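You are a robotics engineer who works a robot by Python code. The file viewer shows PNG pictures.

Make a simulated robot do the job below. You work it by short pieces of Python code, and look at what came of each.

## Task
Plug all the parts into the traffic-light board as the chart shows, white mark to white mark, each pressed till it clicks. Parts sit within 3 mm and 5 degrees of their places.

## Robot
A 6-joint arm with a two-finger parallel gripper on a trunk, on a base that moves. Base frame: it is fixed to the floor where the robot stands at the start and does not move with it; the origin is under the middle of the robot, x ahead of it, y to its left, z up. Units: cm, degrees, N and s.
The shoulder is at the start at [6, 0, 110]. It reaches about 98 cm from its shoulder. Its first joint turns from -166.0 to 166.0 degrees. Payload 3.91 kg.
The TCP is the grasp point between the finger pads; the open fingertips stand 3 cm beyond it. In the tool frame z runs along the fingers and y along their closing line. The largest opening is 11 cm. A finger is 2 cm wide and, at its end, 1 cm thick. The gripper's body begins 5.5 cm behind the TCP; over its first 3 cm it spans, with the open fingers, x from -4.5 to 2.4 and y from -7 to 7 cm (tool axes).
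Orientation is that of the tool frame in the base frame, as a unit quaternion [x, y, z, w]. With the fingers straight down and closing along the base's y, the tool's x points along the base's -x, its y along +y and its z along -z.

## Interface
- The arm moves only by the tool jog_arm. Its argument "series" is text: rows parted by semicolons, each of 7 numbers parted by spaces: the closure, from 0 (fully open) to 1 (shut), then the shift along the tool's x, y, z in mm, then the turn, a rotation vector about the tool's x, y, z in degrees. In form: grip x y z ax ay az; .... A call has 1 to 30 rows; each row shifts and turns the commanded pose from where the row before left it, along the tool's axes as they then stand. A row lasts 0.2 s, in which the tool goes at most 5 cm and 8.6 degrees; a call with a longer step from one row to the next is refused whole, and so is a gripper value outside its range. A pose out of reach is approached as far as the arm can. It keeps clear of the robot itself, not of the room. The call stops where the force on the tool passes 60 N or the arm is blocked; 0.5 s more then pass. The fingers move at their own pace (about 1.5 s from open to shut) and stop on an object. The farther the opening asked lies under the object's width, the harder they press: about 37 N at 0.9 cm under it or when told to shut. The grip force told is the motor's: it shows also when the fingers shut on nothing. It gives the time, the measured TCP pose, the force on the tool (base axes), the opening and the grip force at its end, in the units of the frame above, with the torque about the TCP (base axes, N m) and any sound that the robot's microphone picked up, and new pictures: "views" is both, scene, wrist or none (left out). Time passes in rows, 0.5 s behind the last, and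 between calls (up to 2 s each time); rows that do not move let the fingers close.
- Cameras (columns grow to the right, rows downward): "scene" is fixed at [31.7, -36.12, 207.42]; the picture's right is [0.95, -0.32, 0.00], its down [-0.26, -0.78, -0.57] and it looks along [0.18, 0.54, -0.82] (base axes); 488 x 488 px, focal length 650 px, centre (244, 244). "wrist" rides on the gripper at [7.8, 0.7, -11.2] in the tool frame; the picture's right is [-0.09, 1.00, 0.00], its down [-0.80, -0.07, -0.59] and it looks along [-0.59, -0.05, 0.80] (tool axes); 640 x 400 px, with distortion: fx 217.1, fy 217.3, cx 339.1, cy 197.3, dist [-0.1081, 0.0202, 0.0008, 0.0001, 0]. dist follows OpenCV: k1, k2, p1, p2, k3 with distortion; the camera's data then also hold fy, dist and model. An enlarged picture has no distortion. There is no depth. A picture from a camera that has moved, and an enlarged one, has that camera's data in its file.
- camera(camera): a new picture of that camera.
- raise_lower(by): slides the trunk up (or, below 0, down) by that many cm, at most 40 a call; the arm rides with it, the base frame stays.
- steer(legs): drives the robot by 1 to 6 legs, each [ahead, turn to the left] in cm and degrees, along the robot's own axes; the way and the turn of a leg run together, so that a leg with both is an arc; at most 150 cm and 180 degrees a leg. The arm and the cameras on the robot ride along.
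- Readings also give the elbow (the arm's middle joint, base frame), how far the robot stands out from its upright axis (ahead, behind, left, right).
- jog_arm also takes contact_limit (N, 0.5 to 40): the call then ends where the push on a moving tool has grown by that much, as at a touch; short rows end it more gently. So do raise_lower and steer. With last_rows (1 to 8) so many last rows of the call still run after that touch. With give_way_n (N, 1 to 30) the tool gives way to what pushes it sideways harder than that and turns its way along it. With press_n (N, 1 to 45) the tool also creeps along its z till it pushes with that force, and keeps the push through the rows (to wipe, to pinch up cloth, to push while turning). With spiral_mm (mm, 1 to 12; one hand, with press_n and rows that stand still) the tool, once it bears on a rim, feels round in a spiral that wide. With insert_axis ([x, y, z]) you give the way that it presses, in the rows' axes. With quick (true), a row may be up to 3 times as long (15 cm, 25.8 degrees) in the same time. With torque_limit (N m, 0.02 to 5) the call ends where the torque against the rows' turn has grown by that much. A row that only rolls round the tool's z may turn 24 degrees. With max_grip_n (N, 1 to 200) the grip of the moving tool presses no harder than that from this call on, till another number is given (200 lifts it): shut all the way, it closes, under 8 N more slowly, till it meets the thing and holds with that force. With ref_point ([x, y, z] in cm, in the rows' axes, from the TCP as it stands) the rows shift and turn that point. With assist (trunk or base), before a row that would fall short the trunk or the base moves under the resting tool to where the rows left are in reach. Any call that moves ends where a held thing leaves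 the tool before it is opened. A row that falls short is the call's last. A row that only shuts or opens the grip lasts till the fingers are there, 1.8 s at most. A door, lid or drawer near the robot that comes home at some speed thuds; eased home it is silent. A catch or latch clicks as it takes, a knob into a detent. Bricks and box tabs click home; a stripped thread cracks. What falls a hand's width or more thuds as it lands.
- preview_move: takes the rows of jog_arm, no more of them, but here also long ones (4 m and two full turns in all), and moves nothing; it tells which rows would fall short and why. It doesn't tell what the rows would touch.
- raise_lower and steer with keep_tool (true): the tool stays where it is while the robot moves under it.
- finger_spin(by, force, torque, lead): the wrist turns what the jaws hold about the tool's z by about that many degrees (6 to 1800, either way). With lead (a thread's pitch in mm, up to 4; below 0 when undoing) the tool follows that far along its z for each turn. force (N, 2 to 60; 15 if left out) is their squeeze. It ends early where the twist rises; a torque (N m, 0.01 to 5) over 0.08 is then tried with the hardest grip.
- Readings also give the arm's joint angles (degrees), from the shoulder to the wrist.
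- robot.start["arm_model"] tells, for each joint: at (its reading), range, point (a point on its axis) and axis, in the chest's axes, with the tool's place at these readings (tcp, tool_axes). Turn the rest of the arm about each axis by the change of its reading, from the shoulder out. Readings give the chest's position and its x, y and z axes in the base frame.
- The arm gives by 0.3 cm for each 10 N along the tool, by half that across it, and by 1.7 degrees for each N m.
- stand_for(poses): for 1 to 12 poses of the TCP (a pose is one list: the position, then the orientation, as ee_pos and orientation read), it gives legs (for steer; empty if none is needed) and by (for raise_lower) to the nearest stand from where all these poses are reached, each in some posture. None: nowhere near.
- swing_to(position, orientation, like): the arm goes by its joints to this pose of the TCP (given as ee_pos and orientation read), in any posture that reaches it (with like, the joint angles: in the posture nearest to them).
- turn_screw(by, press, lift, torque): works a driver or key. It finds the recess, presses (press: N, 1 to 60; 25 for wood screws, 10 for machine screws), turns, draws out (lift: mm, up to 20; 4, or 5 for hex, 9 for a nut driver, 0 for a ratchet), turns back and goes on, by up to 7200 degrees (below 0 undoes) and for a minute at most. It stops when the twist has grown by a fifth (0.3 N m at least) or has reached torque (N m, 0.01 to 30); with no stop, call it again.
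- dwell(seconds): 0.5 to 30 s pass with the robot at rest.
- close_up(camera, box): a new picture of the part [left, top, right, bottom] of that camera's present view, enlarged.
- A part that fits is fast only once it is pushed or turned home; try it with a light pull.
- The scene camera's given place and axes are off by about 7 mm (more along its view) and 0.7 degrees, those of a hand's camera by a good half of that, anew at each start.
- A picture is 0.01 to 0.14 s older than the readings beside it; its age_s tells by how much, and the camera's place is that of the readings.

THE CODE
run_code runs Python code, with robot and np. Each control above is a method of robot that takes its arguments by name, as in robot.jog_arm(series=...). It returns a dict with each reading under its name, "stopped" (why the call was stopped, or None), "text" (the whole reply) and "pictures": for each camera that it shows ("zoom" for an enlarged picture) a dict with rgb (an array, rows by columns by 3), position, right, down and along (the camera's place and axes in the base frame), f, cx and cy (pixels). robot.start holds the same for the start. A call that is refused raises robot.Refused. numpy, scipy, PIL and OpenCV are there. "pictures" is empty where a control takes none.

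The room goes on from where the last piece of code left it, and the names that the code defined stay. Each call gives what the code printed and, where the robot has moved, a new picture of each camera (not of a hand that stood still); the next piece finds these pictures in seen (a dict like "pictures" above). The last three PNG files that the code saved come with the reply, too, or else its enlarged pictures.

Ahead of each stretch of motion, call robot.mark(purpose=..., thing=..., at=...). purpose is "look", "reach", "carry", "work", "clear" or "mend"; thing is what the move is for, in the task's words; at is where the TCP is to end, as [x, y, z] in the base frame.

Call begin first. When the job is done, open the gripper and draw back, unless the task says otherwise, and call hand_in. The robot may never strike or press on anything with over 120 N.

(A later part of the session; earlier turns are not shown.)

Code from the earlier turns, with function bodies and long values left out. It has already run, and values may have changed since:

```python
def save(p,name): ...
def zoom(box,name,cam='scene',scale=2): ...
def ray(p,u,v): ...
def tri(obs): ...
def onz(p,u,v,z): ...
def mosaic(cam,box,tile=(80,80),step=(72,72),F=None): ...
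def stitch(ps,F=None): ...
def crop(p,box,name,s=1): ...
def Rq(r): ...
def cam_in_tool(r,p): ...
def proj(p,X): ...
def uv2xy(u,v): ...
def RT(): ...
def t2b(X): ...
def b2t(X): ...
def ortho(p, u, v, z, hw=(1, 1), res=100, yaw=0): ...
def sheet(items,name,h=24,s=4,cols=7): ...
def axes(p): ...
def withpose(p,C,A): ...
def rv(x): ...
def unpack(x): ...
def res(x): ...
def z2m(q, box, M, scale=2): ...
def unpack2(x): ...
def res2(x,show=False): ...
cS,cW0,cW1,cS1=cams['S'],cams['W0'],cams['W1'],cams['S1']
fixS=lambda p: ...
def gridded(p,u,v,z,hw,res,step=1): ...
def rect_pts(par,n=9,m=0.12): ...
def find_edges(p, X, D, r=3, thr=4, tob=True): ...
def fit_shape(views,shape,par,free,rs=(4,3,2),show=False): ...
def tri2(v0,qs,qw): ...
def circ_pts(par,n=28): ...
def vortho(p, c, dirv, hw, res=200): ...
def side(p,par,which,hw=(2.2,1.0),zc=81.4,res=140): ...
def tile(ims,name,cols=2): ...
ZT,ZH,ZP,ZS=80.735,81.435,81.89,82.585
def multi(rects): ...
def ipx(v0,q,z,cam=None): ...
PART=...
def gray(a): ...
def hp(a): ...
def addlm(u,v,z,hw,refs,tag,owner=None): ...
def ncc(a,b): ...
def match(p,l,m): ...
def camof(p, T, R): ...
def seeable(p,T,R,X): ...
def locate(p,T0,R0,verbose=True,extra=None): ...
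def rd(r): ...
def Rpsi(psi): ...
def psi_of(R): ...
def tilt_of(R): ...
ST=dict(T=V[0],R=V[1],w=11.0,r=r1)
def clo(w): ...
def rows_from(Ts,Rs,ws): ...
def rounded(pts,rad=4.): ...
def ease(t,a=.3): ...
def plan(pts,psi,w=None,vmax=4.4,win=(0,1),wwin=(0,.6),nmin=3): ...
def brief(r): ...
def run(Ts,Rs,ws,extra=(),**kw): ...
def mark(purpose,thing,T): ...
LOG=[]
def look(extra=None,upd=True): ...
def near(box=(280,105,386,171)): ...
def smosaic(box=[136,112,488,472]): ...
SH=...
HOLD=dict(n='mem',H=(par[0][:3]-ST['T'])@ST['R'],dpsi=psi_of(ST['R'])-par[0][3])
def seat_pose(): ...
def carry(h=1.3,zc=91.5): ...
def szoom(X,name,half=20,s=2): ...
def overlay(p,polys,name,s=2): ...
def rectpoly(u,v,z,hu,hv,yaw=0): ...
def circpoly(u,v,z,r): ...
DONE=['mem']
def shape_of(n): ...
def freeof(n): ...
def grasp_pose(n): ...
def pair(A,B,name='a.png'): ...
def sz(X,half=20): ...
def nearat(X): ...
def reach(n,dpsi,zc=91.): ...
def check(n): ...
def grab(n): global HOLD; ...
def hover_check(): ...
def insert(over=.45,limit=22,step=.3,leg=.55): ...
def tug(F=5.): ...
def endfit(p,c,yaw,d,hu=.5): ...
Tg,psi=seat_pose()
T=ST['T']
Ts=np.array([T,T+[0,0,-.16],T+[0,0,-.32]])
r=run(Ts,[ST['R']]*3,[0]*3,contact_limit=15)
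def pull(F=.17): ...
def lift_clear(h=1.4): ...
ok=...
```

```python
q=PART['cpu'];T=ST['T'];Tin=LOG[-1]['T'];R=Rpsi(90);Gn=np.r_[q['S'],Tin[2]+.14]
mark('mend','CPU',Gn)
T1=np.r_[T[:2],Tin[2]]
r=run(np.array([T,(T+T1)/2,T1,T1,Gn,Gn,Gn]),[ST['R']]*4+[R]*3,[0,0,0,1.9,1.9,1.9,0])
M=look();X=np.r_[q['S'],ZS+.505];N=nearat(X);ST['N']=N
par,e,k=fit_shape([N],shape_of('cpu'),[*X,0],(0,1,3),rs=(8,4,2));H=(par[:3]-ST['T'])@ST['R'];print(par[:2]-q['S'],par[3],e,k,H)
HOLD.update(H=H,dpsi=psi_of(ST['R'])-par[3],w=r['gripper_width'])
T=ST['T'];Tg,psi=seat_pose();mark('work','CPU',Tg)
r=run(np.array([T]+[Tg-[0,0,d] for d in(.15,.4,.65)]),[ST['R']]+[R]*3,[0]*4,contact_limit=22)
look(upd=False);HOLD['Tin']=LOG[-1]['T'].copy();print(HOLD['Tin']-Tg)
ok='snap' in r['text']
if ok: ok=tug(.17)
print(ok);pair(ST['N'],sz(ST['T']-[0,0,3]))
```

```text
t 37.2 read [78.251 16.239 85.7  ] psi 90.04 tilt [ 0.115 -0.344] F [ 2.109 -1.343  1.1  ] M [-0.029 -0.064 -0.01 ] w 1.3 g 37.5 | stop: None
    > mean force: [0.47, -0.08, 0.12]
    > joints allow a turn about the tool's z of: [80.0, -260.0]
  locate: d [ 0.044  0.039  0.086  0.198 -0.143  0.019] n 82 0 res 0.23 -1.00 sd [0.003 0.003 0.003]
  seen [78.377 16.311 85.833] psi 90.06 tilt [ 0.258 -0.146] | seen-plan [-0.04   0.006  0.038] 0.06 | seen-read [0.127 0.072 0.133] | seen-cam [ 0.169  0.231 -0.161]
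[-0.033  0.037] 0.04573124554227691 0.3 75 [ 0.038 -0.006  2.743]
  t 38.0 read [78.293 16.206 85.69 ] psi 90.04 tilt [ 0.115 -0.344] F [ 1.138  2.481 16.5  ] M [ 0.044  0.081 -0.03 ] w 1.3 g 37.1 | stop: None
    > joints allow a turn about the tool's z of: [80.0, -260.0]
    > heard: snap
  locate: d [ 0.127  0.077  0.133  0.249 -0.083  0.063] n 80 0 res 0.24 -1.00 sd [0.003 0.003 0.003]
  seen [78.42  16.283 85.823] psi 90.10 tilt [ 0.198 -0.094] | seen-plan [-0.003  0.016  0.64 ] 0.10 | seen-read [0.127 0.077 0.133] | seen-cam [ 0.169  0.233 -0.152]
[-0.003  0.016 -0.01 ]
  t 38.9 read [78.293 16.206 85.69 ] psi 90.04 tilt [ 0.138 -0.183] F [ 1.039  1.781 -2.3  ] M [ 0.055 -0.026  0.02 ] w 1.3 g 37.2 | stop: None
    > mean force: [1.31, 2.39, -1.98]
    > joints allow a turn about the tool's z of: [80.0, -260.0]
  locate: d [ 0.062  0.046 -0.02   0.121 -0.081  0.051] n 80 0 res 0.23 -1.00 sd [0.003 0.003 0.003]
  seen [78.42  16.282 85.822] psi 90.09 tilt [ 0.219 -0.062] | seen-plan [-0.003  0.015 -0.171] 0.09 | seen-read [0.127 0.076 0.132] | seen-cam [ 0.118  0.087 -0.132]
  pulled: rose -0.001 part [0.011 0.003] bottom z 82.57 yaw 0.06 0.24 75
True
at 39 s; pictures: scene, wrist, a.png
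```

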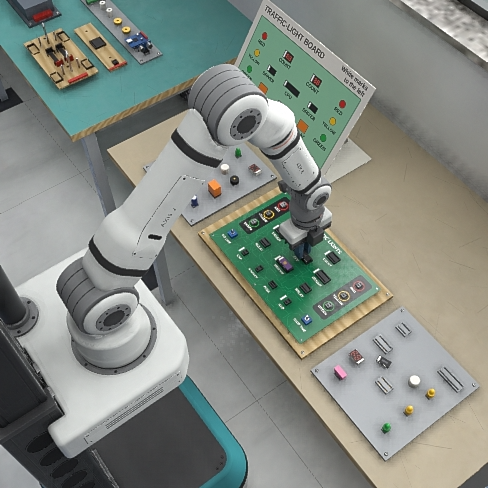

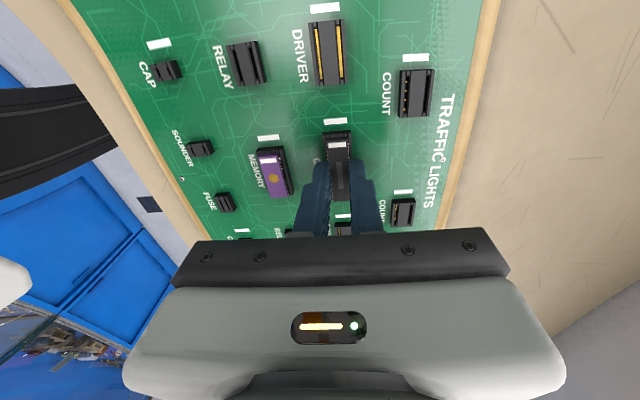

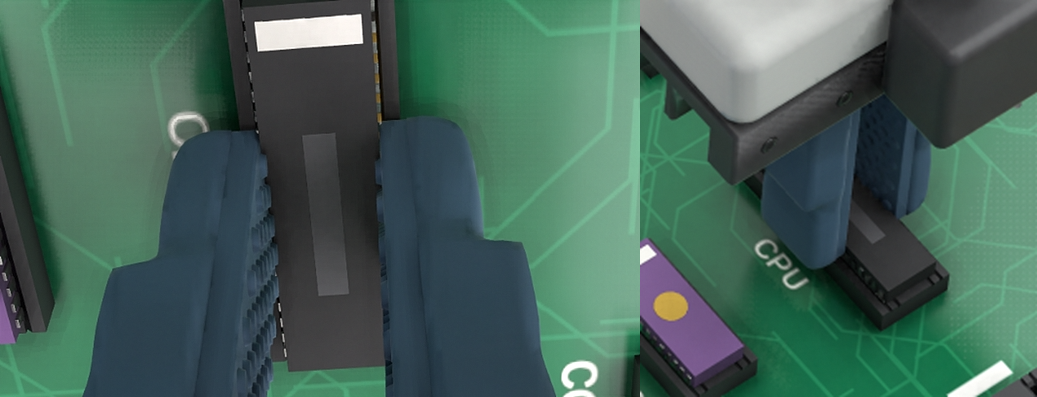

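```python
for n in('drv1','drv2'):
    q=PART[n];a=np.radians(q['yaw']);q['p']=q['p']+.203*np.array([-np.sin(a),np.cos(a)]);SH[n]=[(0,1.097,.01,.605,.182,9),(0,-.203,0,.199,.65,9)];q['tip']=q['zb']+.21;q['shift']=0
PART['drv1'].update(open=2.0,tip=81.285+.24)
for n in('cnt1','cnt2'): PART[n]['tip']=PART[n]['zb']+.28
def carry(h=1.55,zc=91.5):
    Tg,psi=seat_pose();mark('carry',PART[HOLD['n']]['name'],Tg);T=ST['T']
    return run(*plan([np.r_[T[:2],zc],np.r_[Tg[:2],zc],Tg+[0,0,h]],psi,win=(.15,.9)))
def scene_check(n):
    q=PART[n];X=np.r_[q['p'],q['zt']];Z=sz(X,20)
    par,e,k=fit_shape([Z],shape_of(n),[*X,q['yaw']],freeof(n),rs=(4,3,2));print('  scene',n,par[:2]-q['p'],'%.2f'%(par[3]-q['yaw']),e,k)
    return np.abs(par[:2]-q['p']).max()<.08 and e<.4 and k>=20
def job(n,dpsi,**kw):
    ok=scene_check(n) and reach(n,dpsi) and grab(n)
    if ok: carry();ok=hover_check() and insert(**{'over':.6,**kw}) and tug(.19)
    print('OK' if ok else 'STOPPED',DONE);pair(ST['N'],sz(ST['T']-[0,0,3]));return ok
job('drv1',90)
```

```text
scene drv1 [0.006 0.   ] 0.11 0.12 75
  opened 2.3 None []
  t 42.9 read [ 75.602 -14.453  85.76 ] psi 110.19 tilt [-0.006  0.162] F [ 0.012 -0.316 -0.7  ] M [ 0.033 -0.03   0.02 ] w 2.01 g 0.0 | stop: None
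    > joints allow a turn about the tool's z of: [130.0, -200.0]
  locate: d [ 0.069 -0.041  0.004  0.027  0.013  0.08 ] n 7 95 res 0.14 0.04 sd [0.013 0.003 0.003]
  seen [ 75.814 -14.449  85.779] psi 110.27 tilt [-0.019  0.188] | seen-plan [-0.074 -0.086 -0.011] 0.17 | seen-read [0.212 0.004 0.019] | seen-cam [0.052 0.141 0.034]
  part drv1 [ 75.888 -14.366  81.79   20.078] moved [ 0.    -0.002] -0.02 res 0.29 75
  t 44.9 read [ 75.805 -14.293  84.47 ] psi 109.88 tilt [-0.162 -0.005] F [-0.428 -0.396  0.4  ] M [ 0.029 -0.008 -0.01 ] w 1.3 g 36.8 | stop: None
    > mean force: [0.1, -0.09, 0.23]
    > joints allow a turn about the tool's z of: [130.0, -200.0]
  locate: d [ 0.086  0.065  0.02  -0.014  0.026  0.036] n 7 91 res 0.16 0.04 sd [0.011 0.002 0.003]
  seen [ 75.933 -14.263  84.518] psi 109.92 tilt [-0.188 -0.019] | seen-plan [ 0.045  0.1   -0.007] -0.18 | seen-read [0.128 0.03  0.048] | seen-cam [-0.031  0.108  0.027]
  held [ 75.953 -14.353  81.79   19.715] res 0.33 75 H [-0.093 -0.003  2.728] dpsi 90.20 tips above body bottom 0.23
  t 47.6 read [78.277  8.775 87.34 ] psi 90.52 tilt [0.252 0.047] F [-0.093  0.756 -0.2  ] M [ 0.015  0.016 -0.01 ] w 1.3 g 36.9 | stop: None
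    > joints allow a turn about the tool's z of: [90.0, -250.0]
  locate: d [ 0.083  0.024 -0.054  0.02  -0.005 -0.049] n 70 0 res 0.18 -1.00 sd [0.004 0.004 0.004]
  seen [78.431  8.811 87.3  ] psi 90.47 tilt [0.257 0.067] | seen-plan [ 0.011  0.012 -0.068] 0.27 | seen-read [ 0.155  0.036 -0.04 ] | seen-cam [-0.02   0.309  0.048]
  over socket [0.025 0.013] yaw 0.24 slip [-0.002  0.    -0.   ] res 0.35 75
  t 49.3 read [78.299  8.779 85.88 ] psi 89.88 tilt [ 0.046 -0.252] F [-0.253  1.636 16.9  ] M [ 0.099  0.054 -0.03 ] w 1.3 g 36.6 | stop: None
    > joints allow a turn about the tool's z of: [90.0, -250.0]
    > heard: snap
  locate: d [ 0.121  0.047 -0.049  0.046 -0.094  0.168] n 65 0 res 0.22 -1.00 sd [0.004 0.003 0.005]
  seen [78.42   8.825 85.831] psi 90.05 tilt [ 0.14  -0.206] | seen-plan [0.    0.025 0.613] -0.19 | seen-read [ 0.121  0.047 -0.049] | seen-cam [0.159 0.169 0.003]
  off seat [0.    0.025 0.013]
  t 50.2 read [78.308  8.776 85.88 ] psi 89.88 tilt [-0.115 -0.229] F [ 0.518  2.14  -3.6  ] M [ 0.06  -0.007  0.03 ] w 1.3 g 36.8 | stop: None
    > mean force: [0.68, 3.02, -3.55]
    > joints allow a turn about the tool's z of: [90.0, -250.0]
  locate: d [ 0.061  0.037 -0.119 -0.005 -0.163  0.172] n 65 0 res 0.22 -1.00 sd [0.005 0.003 0.005]
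  seen [78.425  8.825 85.832] psi 90.05 tilt [ 0.049 -0.234] | seen-plan [ 0.006  0.024 -0.189] -0.18 | seen-read [ 0.117  0.049 -0.048] | seen-cam [0.157 0.168 0.011]
  pulled: rose 0.001 part [0.009 0.014] bottom z 82.60 yaw -0.16 0.36 75
OK ['mem', 'cpu', 'drv1']
at 50 s; pictures: scene, wrist, a.png
```

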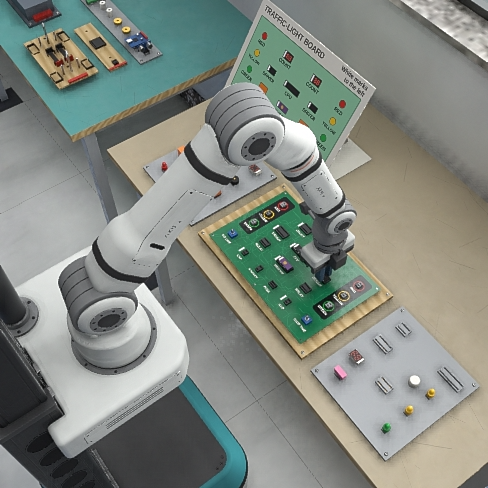

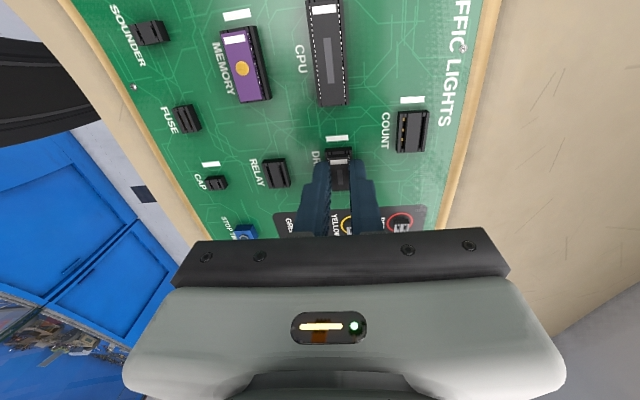

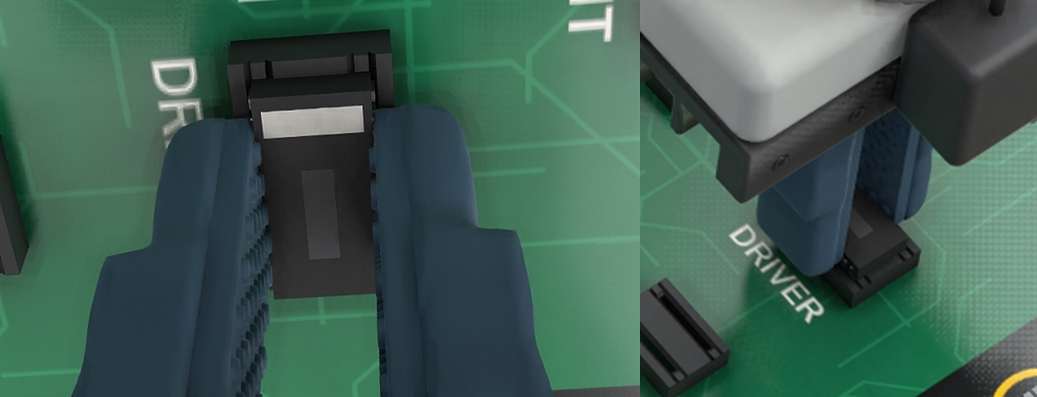

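```python
def brief(r):
    known=('clock','ee_pos','orientation','force:','moment','gripper_width','grasp_force','joint angles','elbow','trunk travel','robot x','stands out','chest','joints allow','mean force')
    print(' t %.1f'%r['clock'],'F',np.round(b2t(r.get('mean force') or r['force']),1),'M',np.round(b2t(r['moment']),2),'w',r['gripper_width'],r['stopped'] or '',*[l for l in r['text'].split('\n') if not l.startswith(known)])
def look(extra=None,upd=True):
    ps=[robot.close_up(camera='wrist',box=[x,y,x+212,y+132])['pictures']['zoom'] for y in(0,112) for x in(40,232,424)]
    M=stitch(ps,650);Tr,Rr_=rd(ST['r']);Tr=Tr+[.1,.06,.02]
    T0=(Tr+ST['T'])/2 if np.linalg.norm(Tr-ST['T'])<.25 else Tr
    import io,contextlib;b=io.StringIO()
    with contextlib.redirect_stdout(b): T,R=locate(M,T0,Rr_,extra=extra)
    s=b.getvalue();print('  seen-plan',np.round(T-ST['T'],2),'seen-read',np.round(T-Tr,2),'tilt',np.round(tilt_of(R),2),s[s.index(' n '):].strip())
    LOG.append(dict(T=T,R=R,Tp=ST['T'].copy(),Rp=ST['R'].copy(),r={k:v for k,v in ST['r'].items() if k!='pictures'}))
    assert np.linalg.norm(T-Tr)<.4,'locating disagrees with the reading'
    if upd: ST.update(T=T,R=R)
    ST['M']=camof(M,T,R);return ST['M']
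job('cnt1',270)
```

```text
scene cnt1 [-0.001 -0.002] -0.01 0.21 75
  opened 2.78 None []
 t 53.9 F [-1.2  0.6 -0.5] M [ 0.02  0.02 -0.04] w 2.78 
  seen-plan [-0.2  -0.01  0.16] seen-read [ 0.01  0.01 -0.03] tilt [-0.1  -0.19] n 9 82 res 0.20 0.03 sd [0.012 0.004 0.006]
  part cnt1 [ 71.865 -10.393  82.09  179.999] moved [-0.002  0.005] -0.00 res 0.46 75
 t 55.7 F [-0.2 -0.4 -0.1] M [-0.    0.02  0.03] w 1.75 
  seen-plan [ 0.07 -0.   -0.01] seen-read [0.09 0.09 0.05] tilt [ 0.02 -0.03] n 9 76 res 0.15 0.03 sd [0.01  0.003 0.005]
  held [  71.938  -10.363   82.09  -180.498] res 0.56 72 H [ 0.039 -0.001  2.469] dpsi 270.30 tips above body bottom 0.27
 t 62.7 F [-0.2 -0.  -1. ] M [-0.   -0.01  0.  ] w 1.75 
  seen-plan [ 0.04 -0.02  0.01] seen-read [ 0.08 -0.03  0.02] tilt [ 0.   -0.24] n 54 0 res 0.14 -1.00 sd [0.004 0.006 0.009]
  over socket [ 0.05  -0.032] yaw 0.10 slip [ 0.007 -0.007  0.   ] res 0.41 71
 t 64.3 F [-1.   2.1 17.2] M [0.09 0.13 0.02] w 1.75  heard: snap
  seen-plan [0.02 0.02 0.6 ] seen-read [0.12 0.04 0.03] tilt [-0.01 -0.14] n 52 0 res 0.15 -1.00 sd [0.003 0.004 0.009]
  off seat [ 0.02   0.015 -0.001]
 t 65.2 F [ 1.1  2.4 -1.3] M [0.09 0.05 0.03] w 1.75 
  seen-plan [ 0.02  0.01 -0.19] seen-read [0.11 0.04 0.03] tilt [-0.07 -0.11] n 52 0 res 0.15 -1.00 sd [0.003 0.004 0.009]
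  pulled: rose 0.001 part [0.017 0.011] bottom z 82.58 yaw -0.02 0.46 73
OK ['mem', 'cpu', 'drv1', 'cnt1']
at 65 s; pictures: scene, wrist, a.png
```

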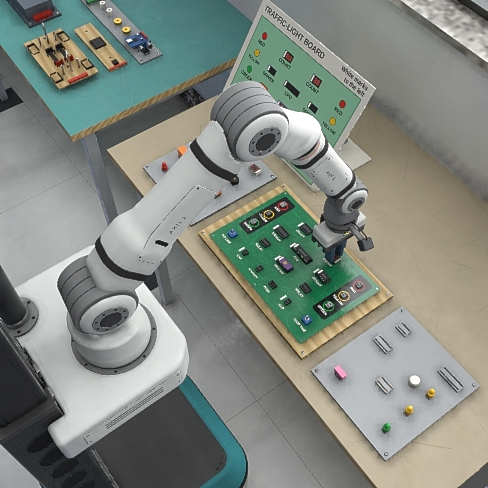

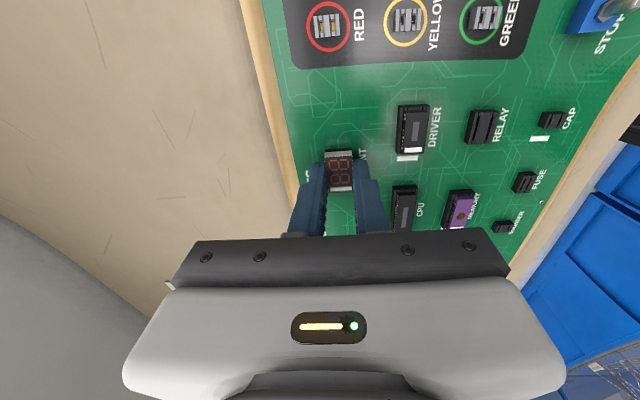

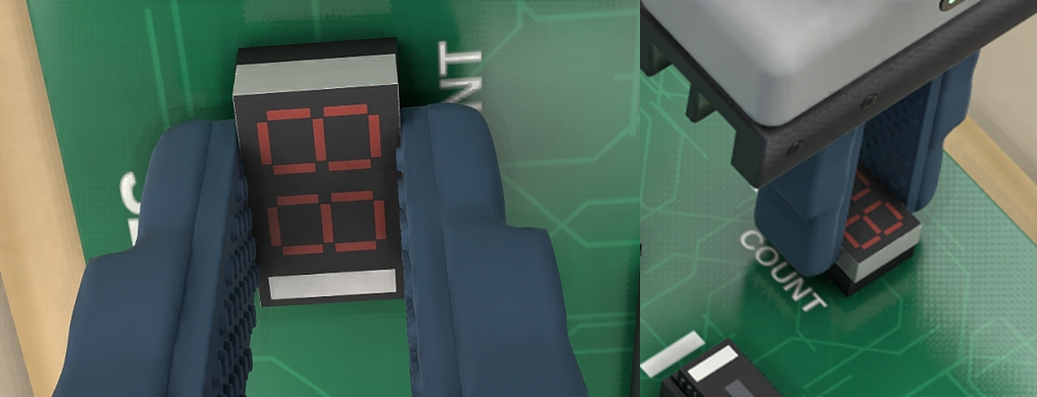

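```python
SH['fuse']=[(0,0,0,.594,1.343,9)];PART['fuse']['zt']=83.025
for n in('relL','relR'): SH[n]=[(0,0,0,.99,1.395,9)]
job('fuse',270)
```

```text
scene fuse [-0.     0.001] 0.03 0.14 39
  opened 2.77 None []
 t 68.7 F [-0.4 -0.6 -0.3] M [-0.01  0.06 -0.02] w 2.09 
  seen-plan [-0.07 -0.01 -0.05] seen-read [ 0.   -0.    0.04] tilt [-0.03  0.04] n 8 84 res 0.31 0.03 sd [0.006 0.012 0.012]
  part fuse [ 66.618 -11.182  83.025  -0.105] moved [-0.001 -0.   ] -0.11 res 0.21 39
 t 70.7 F [0.1 0.2 0.1] M [ 0.01 -0.   -0.04] w 1.06 
  seen-plan [ 0.01 -0.06 -0.04] seen-read [-0.01 -0.04 -0.  ] tilt [-0.04 -0.02] n 8 79 res 0.34 0.03 sd [0.004 0.01  0.009]
  held [ 66.63  -11.199  83.025  -0.1  ] res 0.32 38 H [-0.039 -0.001  1.831] dpsi 269.85 tips above body bottom 0.42
 t 73.3 F [0.  0.5 0.2] M [-0.01 -0.03  0.02] w 1.06 
  seen-plan [ 0.03  0.01 -0.02] seen-read [ 0.   -0.03 -0.1 ] tilt [-0.07  0.  ] n 56 0 res 0.11 -1.00 sd [0.003 0.004 0.006]
  over socket [0.043 0.014] yaw -1.01 slip [-0.001 -0.015 -0.   ] res 0.42 37
STOPPED ['mem', 'cpu', 'drv1', 'cnt1']
at 73 s; pictures: scene, wrist, a.png
```

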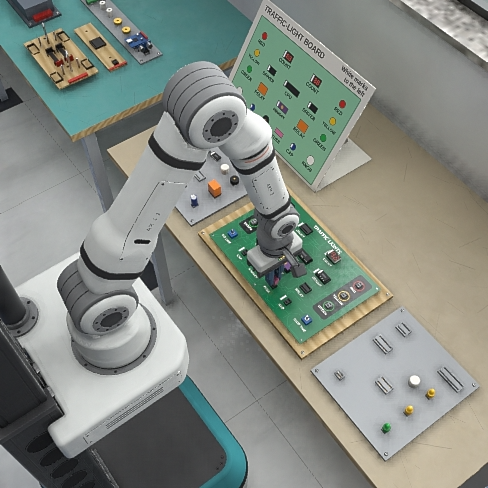

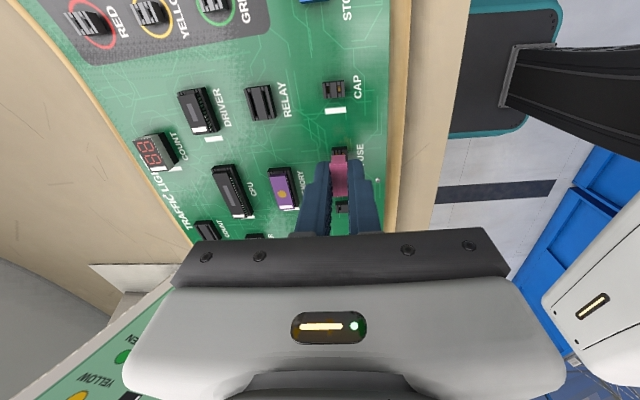

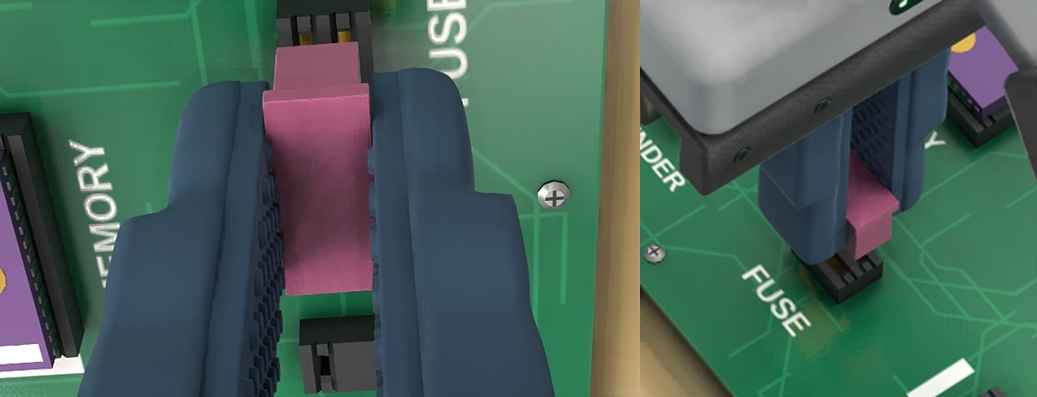

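```python
def finish(**kw):
    ok=insert(**{'over':.6,**kw}) and tug(.2)
    print('OK' if ok else 'STOPPED',DONE);pair(ST['N'],sz(ST['T']-[0,0,3]));return ok
finish()
for n in('grnR','yelR','yelL'):
    print(n,fit_shape([cS,cW1],circ_pts,[*PART[n]['p'],82.52,.73],(2,3),rs=(2,1.5)))
```

```text
t 74.9 F [-0.8 -0.2 16.8] M [-0.    0.1  -0.01] w 1.06  heard: snap
  seen-plan [ 0.   -0.    0.59] seen-read [ 0.02  0.06 -0.03] tilt [-0.06 -0.04] n 45 0 res 0.12 -1.00 sd [0.002 0.003 0.006]
  off seat [ 0.005 -0.003 -0.006]
 t 76.0 F [-1.6  1.4 -2.8] M [-0.01  0.09  0.  ] w 1.06  heard: pop
  seen-plan [ 0.04 -0.04  0.09] seen-read [ 0.06 -0.07  0.05] tilt [-0.13  0.04] n 50 0 res 0.12 -1.00 sd [0.003 0.003 0.006]
  pulled: rose 0.286 part [ 0.051 -0.029] bottom z 82.87 yaw -0.96 0.42 38
STOPPED ['mem', 'cpu', 'drv1', 'cnt1']
grnR (array([ 66.619, -25.182,  82.519,   0.738]), 0.17, 53)
yelR (array([ 72.619, -25.182,  82.522,   0.737]), 0.11, 54)
yelL (array([ 78.619, -25.182,  82.528,   0.739]), 0.19, 56)
at 76 s; pictures: scene, wrist, a.png
```

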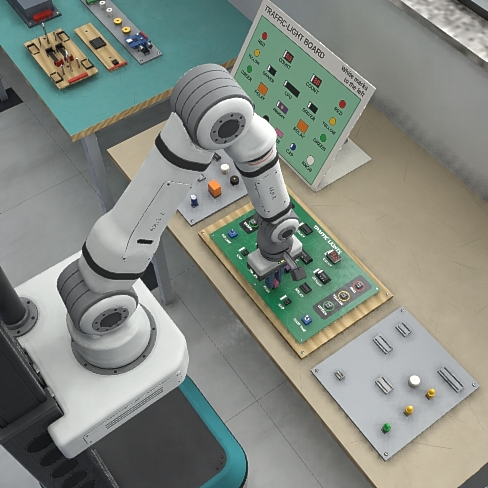

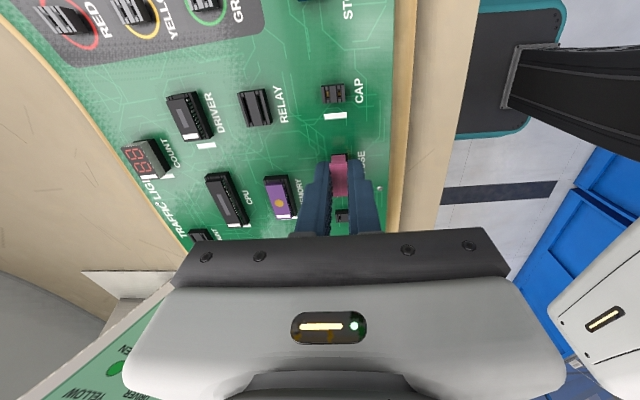

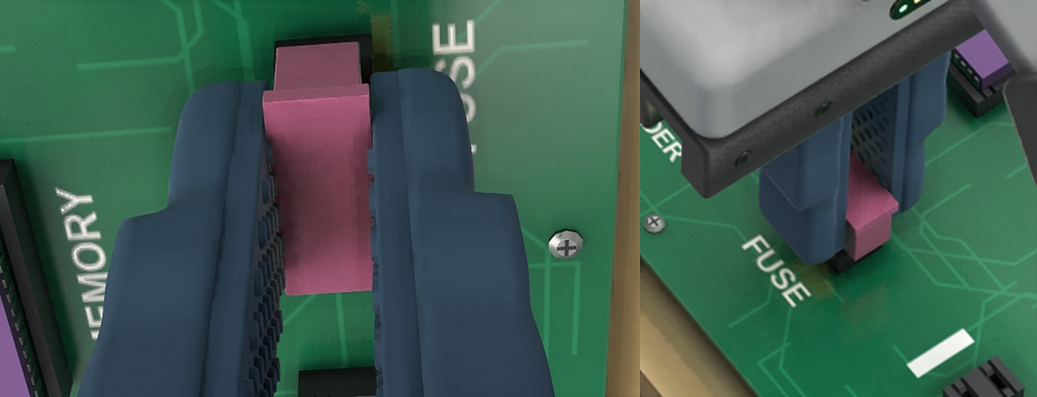

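```python
def hover_check():
    n=HOLD['n'];q=PART[n];M=look();X=ST['T']+ST['R']@HOLD['H'];N=nearat(X);ST['N']=N;chip=q['zb']<81.4 and n in SH
    par,e,k=fit_shape([N],shape_of(n),[*X,(psi_of(ST['R'])-HOLD['dpsi']+180)%360-180],(0,1,3) if chip else (0,1),rs=(8,4,2));H=(par[:3]-ST['T'])@ST['R'];d=H-HOLD['H']
    print('  over socket',par[:2]-q['S'],'yaw %.2f'%par[3],'slip',d,'res',e,k)
    ok=np.abs(d).max()<.08 and e<.7 and abs(ST['r']['gripper_width']-HOLD['w'])<.1 and abs(par[3])<1.5
    if ok:
        HOLD['H']=H
        if chip: HOLD['dpsi']=psi_of(ST['R'])-par[3]
    return ok
def tug(F=None):
    n=HOLD['n'];q=PART[n];z='1 0 0 0 0 0 0';r=pull(.08);heard='pop' in r['text']
    for i in range(3):
        f=r['mean force'][2]
        if f<-1.1 or heard: break
        T=ST['T'];r=run(np.array([T,T+[0,0,min(.09,(f+1.8)/28)]]),[ST['R']]*2,[0]*2,extra=[z,z]);heard='pop' in r['text']
    look(upd=False);T,R=LOG[-1]['T'],LOG[-1]['R'];X=T+R@HOLD['H'];N=nearat(X);ST['N']=N
    par,e,k=fit_shape([N],shape_of(n),[*X,0],freeof(n),rs=(8,4,2))
    print('  pulled: rose %.3f'%(T[2]-HOLD['Tin'][2]),'part',par[:2]-q['S'],'bottom z %.2f'%(par[2]-q['zt']+q['zb']),'yaw %.2f'%par[3],e,k)
    ok=T[2]-HOLD['Tin'][2]<.04 and r['mean force'][2]<-.9 and not heard
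    if ok: DONE.append(n)
    return ok
if lift_clear(): finish()
```

```text
t 76.9 F [-0.2 -0.7 -0.3] M [-0.01 -0.01 -0.02] w 1.06 
  seen-plan [ 0.05  0.   -0.11] seen-read [ 0.03 -0.06  0.01] tilt [ 0.   -0.04] n 57 0 res 0.10 -1.00 sd [0.003 0.005 0.006]
  over socket [ 0.107 -0.027] yaw -0.10 slip [-0.005 -0.014 -0.   ] res 0.44 37
 t 78.5 F [ 1.8 -1.9 16.1] M [-0.12  0.09 -0.06] w 1.06  heard: snap
  seen-plan [0.   0.   0.59] seen-read [ 0.01 -0.01  0.03] tilt [0.37 0.03] n 49 0 res 0.12 -1.00 sd [0.002 0.003 0.006]
  off seat [ 0.001  0.001 -0.007]
 t 79.5 F [ 1.  -0.9 -0.8] M [-0.02 -0.01 -0.02] w 1.06  heard: pop
  seen-plan [-0.03  0.03  0.11] seen-read [-0.02 -0.03 -0.05] tilt [0.37 0.12] n 48 0 res 0.11 -1.00 sd [0.002 0.003 0.006]
  pulled: rose 0.185 part [0.022 0.027] bottom z 82.76 yaw -2.18 0.68 37
STOPPED ['mem', 'cpu', 'drv1', 'cnt1']
at 80 s; pictures: scene, wrist, a.png
```

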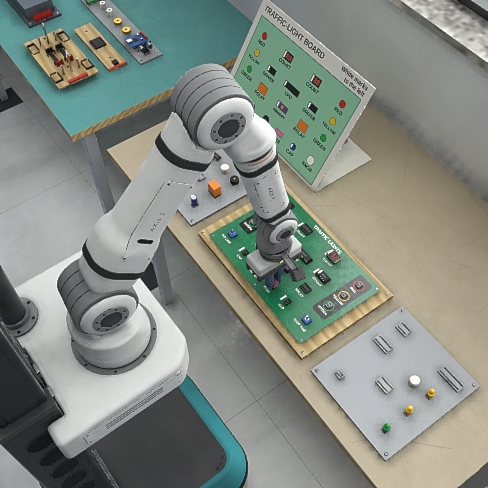

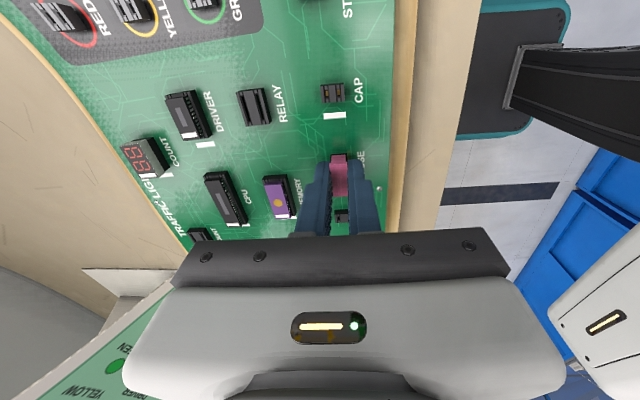

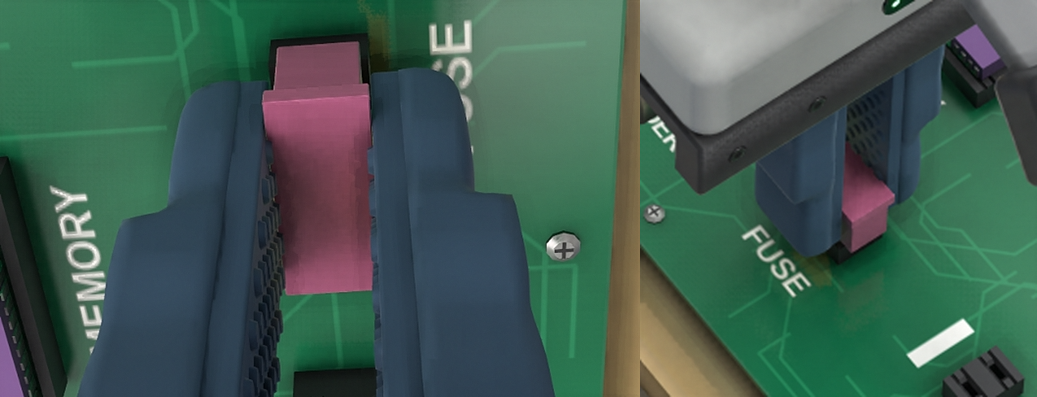

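```python
def ease_up(d,n=3):
    z='1 0 0 0 0 0 0';T=ST['T'];f=[1-(1-k/n)**2 for k in range(n+1)]
    return run(np.array([T+[0,0,d*k] for k in f]),[ST['R']]*(n+1),[0]*(n+1),extra=[z,z])
if lift_clear() and insert(over=.75,limit=25):
    r=ease_up(HOLD['Tin'][2]-ST['T'][2]-.12,4);look(upd=False);print(LOG[-1]['T']-HOLD['Tin'])
pair(nearat(LOG[-1]['T']+LOG[-1]['R']@HOLD['H']),sz(ST['T']-[0,0,3]))
```

```text
t 80.5 F [-0.4  0.  -0.2] M [0.   0.01 0.02] w 1.06 
  seen-plan [0.04 0.04 0.02] seen-read [-0.05 -0.1  -0.08] tilt [-0.05 -0.26] n 56 0 res 0.09 -1.00 sd [0.003 0.004 0.006]
  over socket [0.013 0.057] yaw 0.13 slip [ 0.002 -0.005  0.   ] res 0.25 37
 t 82.1 F [ 0.9  1.3 24.1] M [ 0.03  0.05 -0.01] w 1.06  heard: snap
  seen-plan [ 0.   -0.01  0.74] seen-read [ 0.06 -0.11 -0.05] tilt [0.46 0.14] n 48 0 res 0.12 -1.00 sd [0.002 0.003 0.006]
  off seat [ 0.003 -0.007 -0.009]
 t 83.4 F [0.5 3.2 6.6] M [ 0.02 -0.04 -0.03] w 1.06 
  seen-plan [ 0.02 -0.01  0.12] seen-read [ 0.06 -0.12 -0.05] tilt [0.33 0.18] n 49 0 res 0.12 -1.00 sd [0.002 0.003 0.006]
[ 0.013 -0.001  0.001]
at 83 s; pictures: scene, wrist, a.png
```

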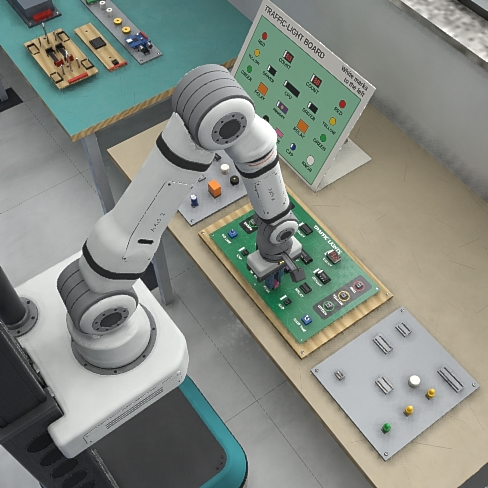

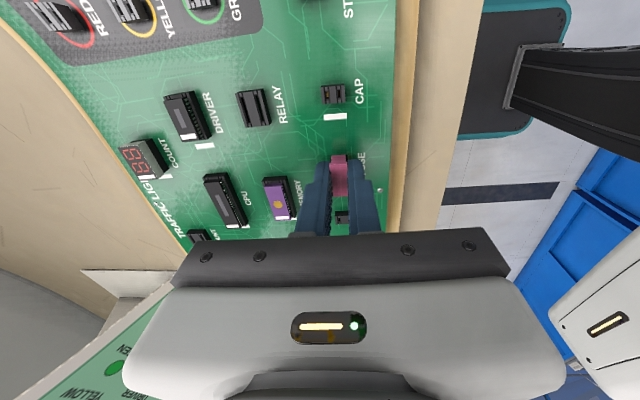

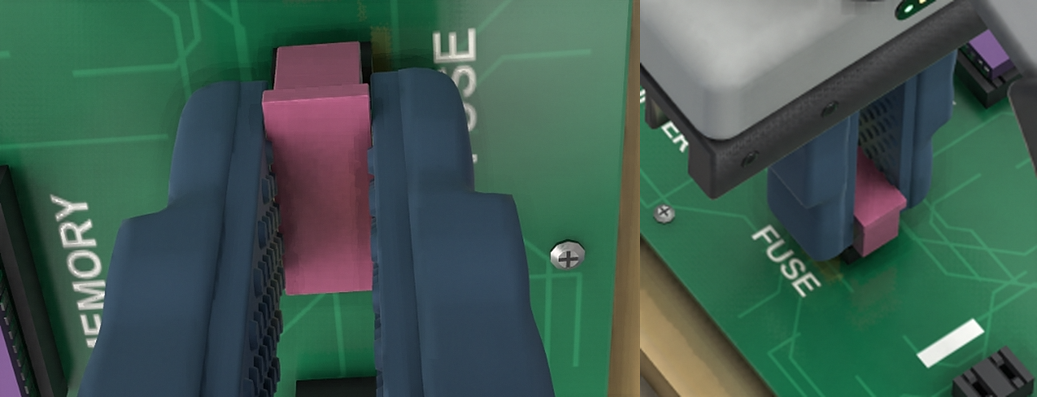

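```python
r=ease_up(.22,3)
f=r['mean force'][2]
if 'pop' not in r['text'] and f>-.9: r=ease_up((f+1.2)/28,2)
look(upd=False);print(LOG[-1]['T']-HOLD['Tin'],r['text'].split('\n')[-3:])
pair(nearat(LOG[-1]['T']+LOG[-1]['R']@HOLD['H']),sz(ST['T']-[0,0,3]))
```

```text
t 84.5 F [2.5 1.2 0.5] M [ 0.02 -0.05 -0.02] w 1.06 
 t 85.4 F [2.8 1.4 0.7] M [-0.01 -0.04  0.01] w 1.06 
  seen-plan [ 0.01 -0.   -0.16] seen-read [ 0.06 -0.11 -0.05] tilt [0.39 0.11] n 47 0 res 0.12 -1.00 sd [0.002 0.003 0.006]
[ 0.008  0.003 -0.001] ['stands out: [47.7, 26.0, 26.5, 26.3]', 'chest position: [19.95, 23.51, 109.86]', 'chest axes: [[0.9535, 0.3014, -0.0003], [-0.3014, 0.9535, -0.0001], [0.0003, 0.0002, 1.0]]']
at 85 s; pictures: scene, wrist, a.png
```

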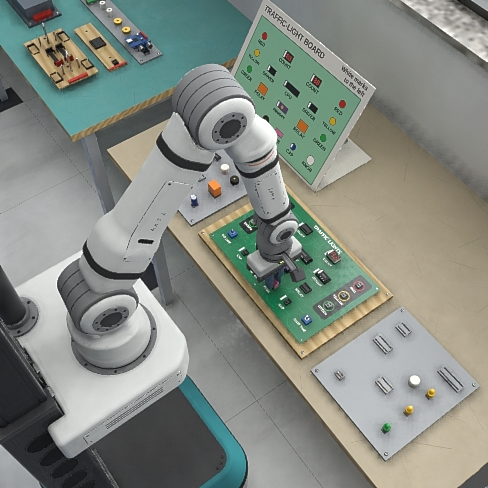

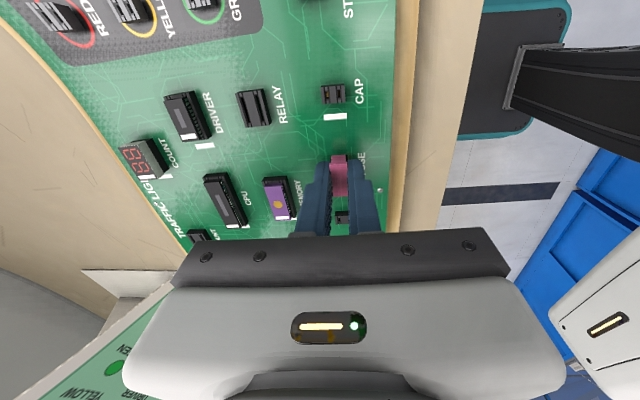

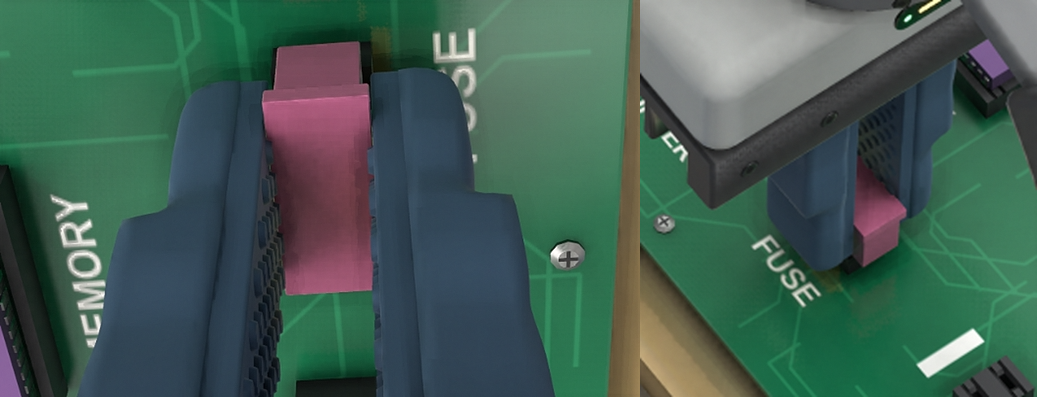

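```python
for i in range(3):
    r=ease_up(.07,2)
    if 'pop' in r['text'] or r['mean force'][2]<-.7: break
look(upd=False);print(LOG[-1]['T']-HOLD['Tin'])
pair(nearat(LOG[-1]['T']+LOG[-1]['R']@HOLD['H']),sz(ST['T']-[0,0,3]))
```

```text
t 86.3 F [ 3.3  1.  -1.9] M [ 0.   -0.06 -0.01] w 1.06 
  seen-plan [ 0.01 -0.   -0.23] seen-read [ 0.06 -0.11 -0.05] tilt [0.37 0.11] n 48 0 res 0.11 -1.00 sd [0.002 0.003 0.006]
[0.009 0.003 0.   ]
at 86 s; pictures: scene, wrist, a.png
```

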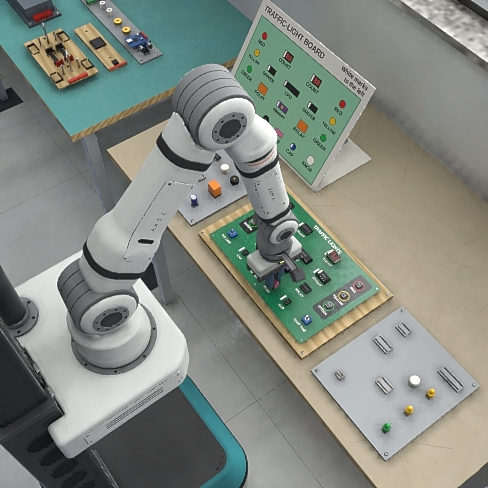

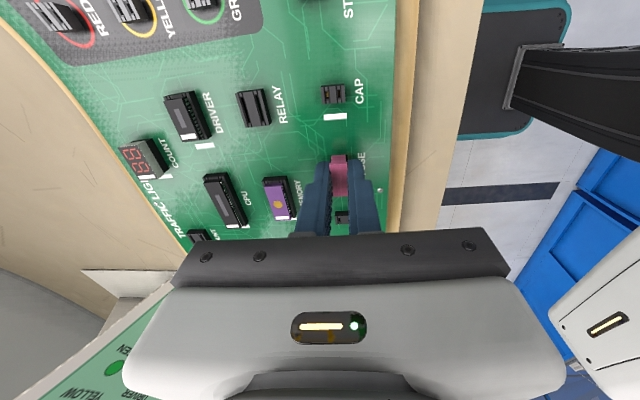

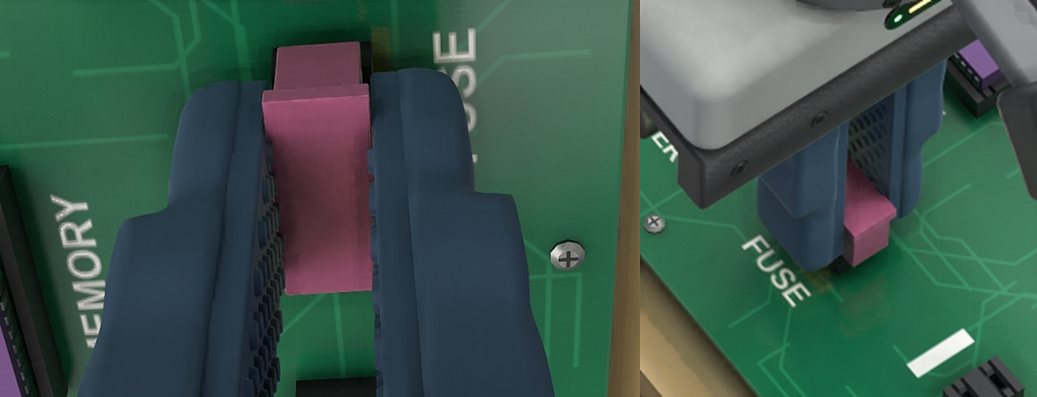

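```python
DONE.append('fuse')
for n,q in PART.items():
    if q['name'].endswith('lamp'): q.update(zt=82.522,r=.738,ztop=83.7,tip=81.75)
def insert(over=.55,limit=22,step=.3,leg=.55):
    Tg,psi=seat_pose();mark('work',PART[HOLD['n']]['name'],Tg);T=ST['T'];R=Rpsi(psi);z='1 0 0 0 0 0 0'
    z1=min(T[2]-.05,max(T[2]-.45,Tg[2]+leg+.3));zs=np.linspace(z1,Tg[2]-over,int(np.ceil((z1-Tg[2]+over)/step))+1)
    Ts=np.array([T]+[np.r_[Tg[:2],a] for a in zs]);Rs=[ST['R']]+[R]*len(zs)
    r=run(Ts,Rs,[0]*len(Ts),contact_limit=limit)
    look(upd=False);T,R=LOG[-1]['T'],LOG[-1]['R'];print('  off seat',T-Tg);HOLD['Tin']=T.copy()
    ST['N']=nearat(T+R@HOLD['H'])
    return 'snap' in r['text'] or 'click' in r['text']
def tug(F=None):
    n=HOLD['n'];q=PART[n];r=ease_up((ST['r']['force'][2]-.3)/29,4);heard='pop' in r['text']
    for i in range(4):
        f=r['mean force'][2]
        if f<-.7 or heard: break
        r=ease_up(np.clip((f+1.2)/28,.06,.16),2);heard='pop' in r['text']
    look(upd=False);T,R=LOG[-1]['T'],LOG[-1]['R'];X=T+R@HOLD['H'];N=nearat(X);ST['N']=N
    par,e,k=fit_shape([N],shape_of(n),[*X,0],(0,1),rs=(8,4,2))
    print('  pulled: rose %.3f'%(T[2]-HOLD['Tin'][2]),'part',par[:2]-q['S'],'bottom z %.2f'%(par[2]-q['zt']+q['zb']),e,k)
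    ok=T[2]-HOLD['Tin'][2]<.04 and r['mean force'][2]<-.7 and not heard
    if ok: DONE.append(n)
    return ok
def job(n,dpsi,**kw):
    ok=scene_check(n) and reach(n,dpsi) and grab(n)
    if ok: carry();ok=hover_check() and insert(**kw) and tug()
    print('OK' if ok else 'STOPPED',len(DONE));pair(ST['N'],sz(ST['T']-[0,0,3]));return ok
def finish(**kw):
    ok=insert(**kw) and tug()
    print('OK' if ok else 'STOPPED',len(DONE));pair(ST['N'],sz(ST['T']-[0,0,3]));return ok
n='grnR';ok=scene_check(n) and reach(n,270) and grab(n)
print(ok);pair(ST['N'],sz(np.r_[PART['fuse']['S'],83]))
```

```text
scene grnR [0.003 0.01 ] 0.00 0.21 36
  opened 2.41 None []
 t 90.3 F [-0.5 -0.4 -1. ] M [0.03 0.   0.04] w 2.41 
  seen-plan [-0.02 -0.08 -0.26] seen-read [-0.    0.02  0.08] tilt [-0.1   0.46] n 4 80 res 0.23 0.03 sd [0.023 0.013 0.042]
  part grnR [ 66.622 -25.179  82.522   0.   ] moved [0.003 0.003] 0.00 res 0.32 40
 t 92.0 F [ 0.4 -0.3  0.1] M [-0.    0.03  0.01] w 1.36 
  seen-plan [-0.    0.03  0.02] seen-read [-0.07 -0.01 -0.07] tilt [-0.02 -0.25] n 5 78 res 0.20 0.03 sd [0.012 0.008 0.026]
  held [ 66.621 -25.164  82.522   0.   ] res 0.66 33 H [ 0.001 -0.003  2.25 ] dpsi 270.00 tips above body bottom 0.34
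True
at 92 s; pictures: scene, wrist, a.png
```

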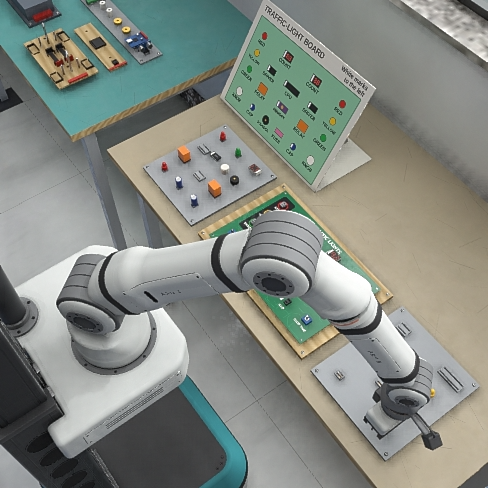

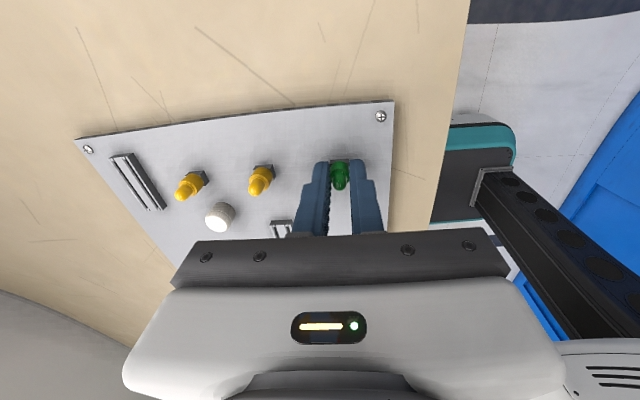

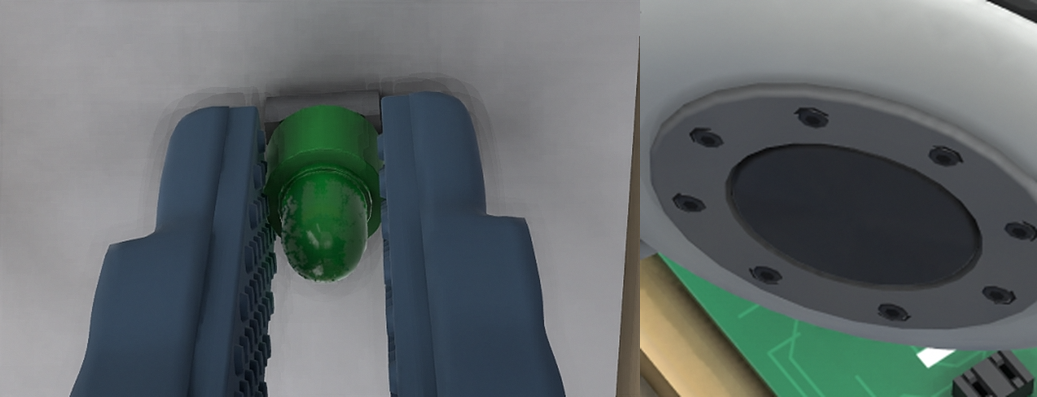

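```python
def hover_check():
    n=HOLD['n'];q=PART[n];M=look();X=ST['T']+ST['R']@HOLD['H'];N=nearat(X);ST['N']=N;chip=q['zb']<81.4 and n in SH
    par,e,k=fit_shape([N],shape_of(n),[*X,(psi_of(ST['R'])-HOLD['dpsi']+180)%360-180],(0,1,3) if chip else (0,1),rs=(8,4,2));H=(par[:3]-ST['T'])@ST['R'];d=H-HOLD['H']
    print('  over socket',par[:2]-q['S'],'yaw %.2f'%par[3],'slip',d,'res',e,k)
    ok=np.abs(d).max()<.08 and e<.95 and abs(ST['r']['gripper_width']-HOLD['w'])<.1 and abs(par[3])<1.5
    if ok:
        HOLD['H']=(H+HOLD['H'])/2
        if chip: HOLD['dpsi']=psi_of(ST['R'])-par[3]
    return ok
carry()
if hover_check(): finish()
else: pair(ST['N'],sz(ST['T']-[0,0,3]))
```

```text
t 94.9 F [1.5 0.2 0.1] M [ 0.04 -0.02 -0.02] w 1.36 
  seen-plan [-0.06  0.05  0.01] seen-read [-0.07 -0.07  0.02] tilt [ 0.01 -0.41] n 17 48 res 0.20 0.05 sd [0.007 0.005 0.005]
  over socket [-0.067  0.033] yaw -0.01 slip [0.002 0.003 0.   ] res 0.67 30
 t 96.5 F [-2.4  1.1 13.6] M [0.01 0.07 0.04] w 1.36  heard: snap
  seen-plan [-0.    0.01  0.52] seen-read [-0.02 -0.03 -0.11] tilt [0.08 0.38] n 15 46 res 0.07 0.05 sd [0.005 0.005 0.004]
  off seat [-0.001  0.01  -0.032]
 t 97.8 F [-1.2  0.5  2.8] M [-0.05  0.02  0.  ] w 1.36 
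 t 98.7 F [-0.8  0.3 -2.1] M [-0.01  0.04 -0.02] w 1.36 
  seen-plan [ 0.    0.01 -0.08] seen-read [-0.02 -0.03 -0.12] tilt [-0.02  0.43] n 15 46 res 0.08 0.04 sd [0.005 0.005 0.004]
  pulled: rose 0.001 part [0.003 0.009] bottom z 82.55 0.71 33
OK 6
at 99 s; pictures: scene, wrist, a.png
```

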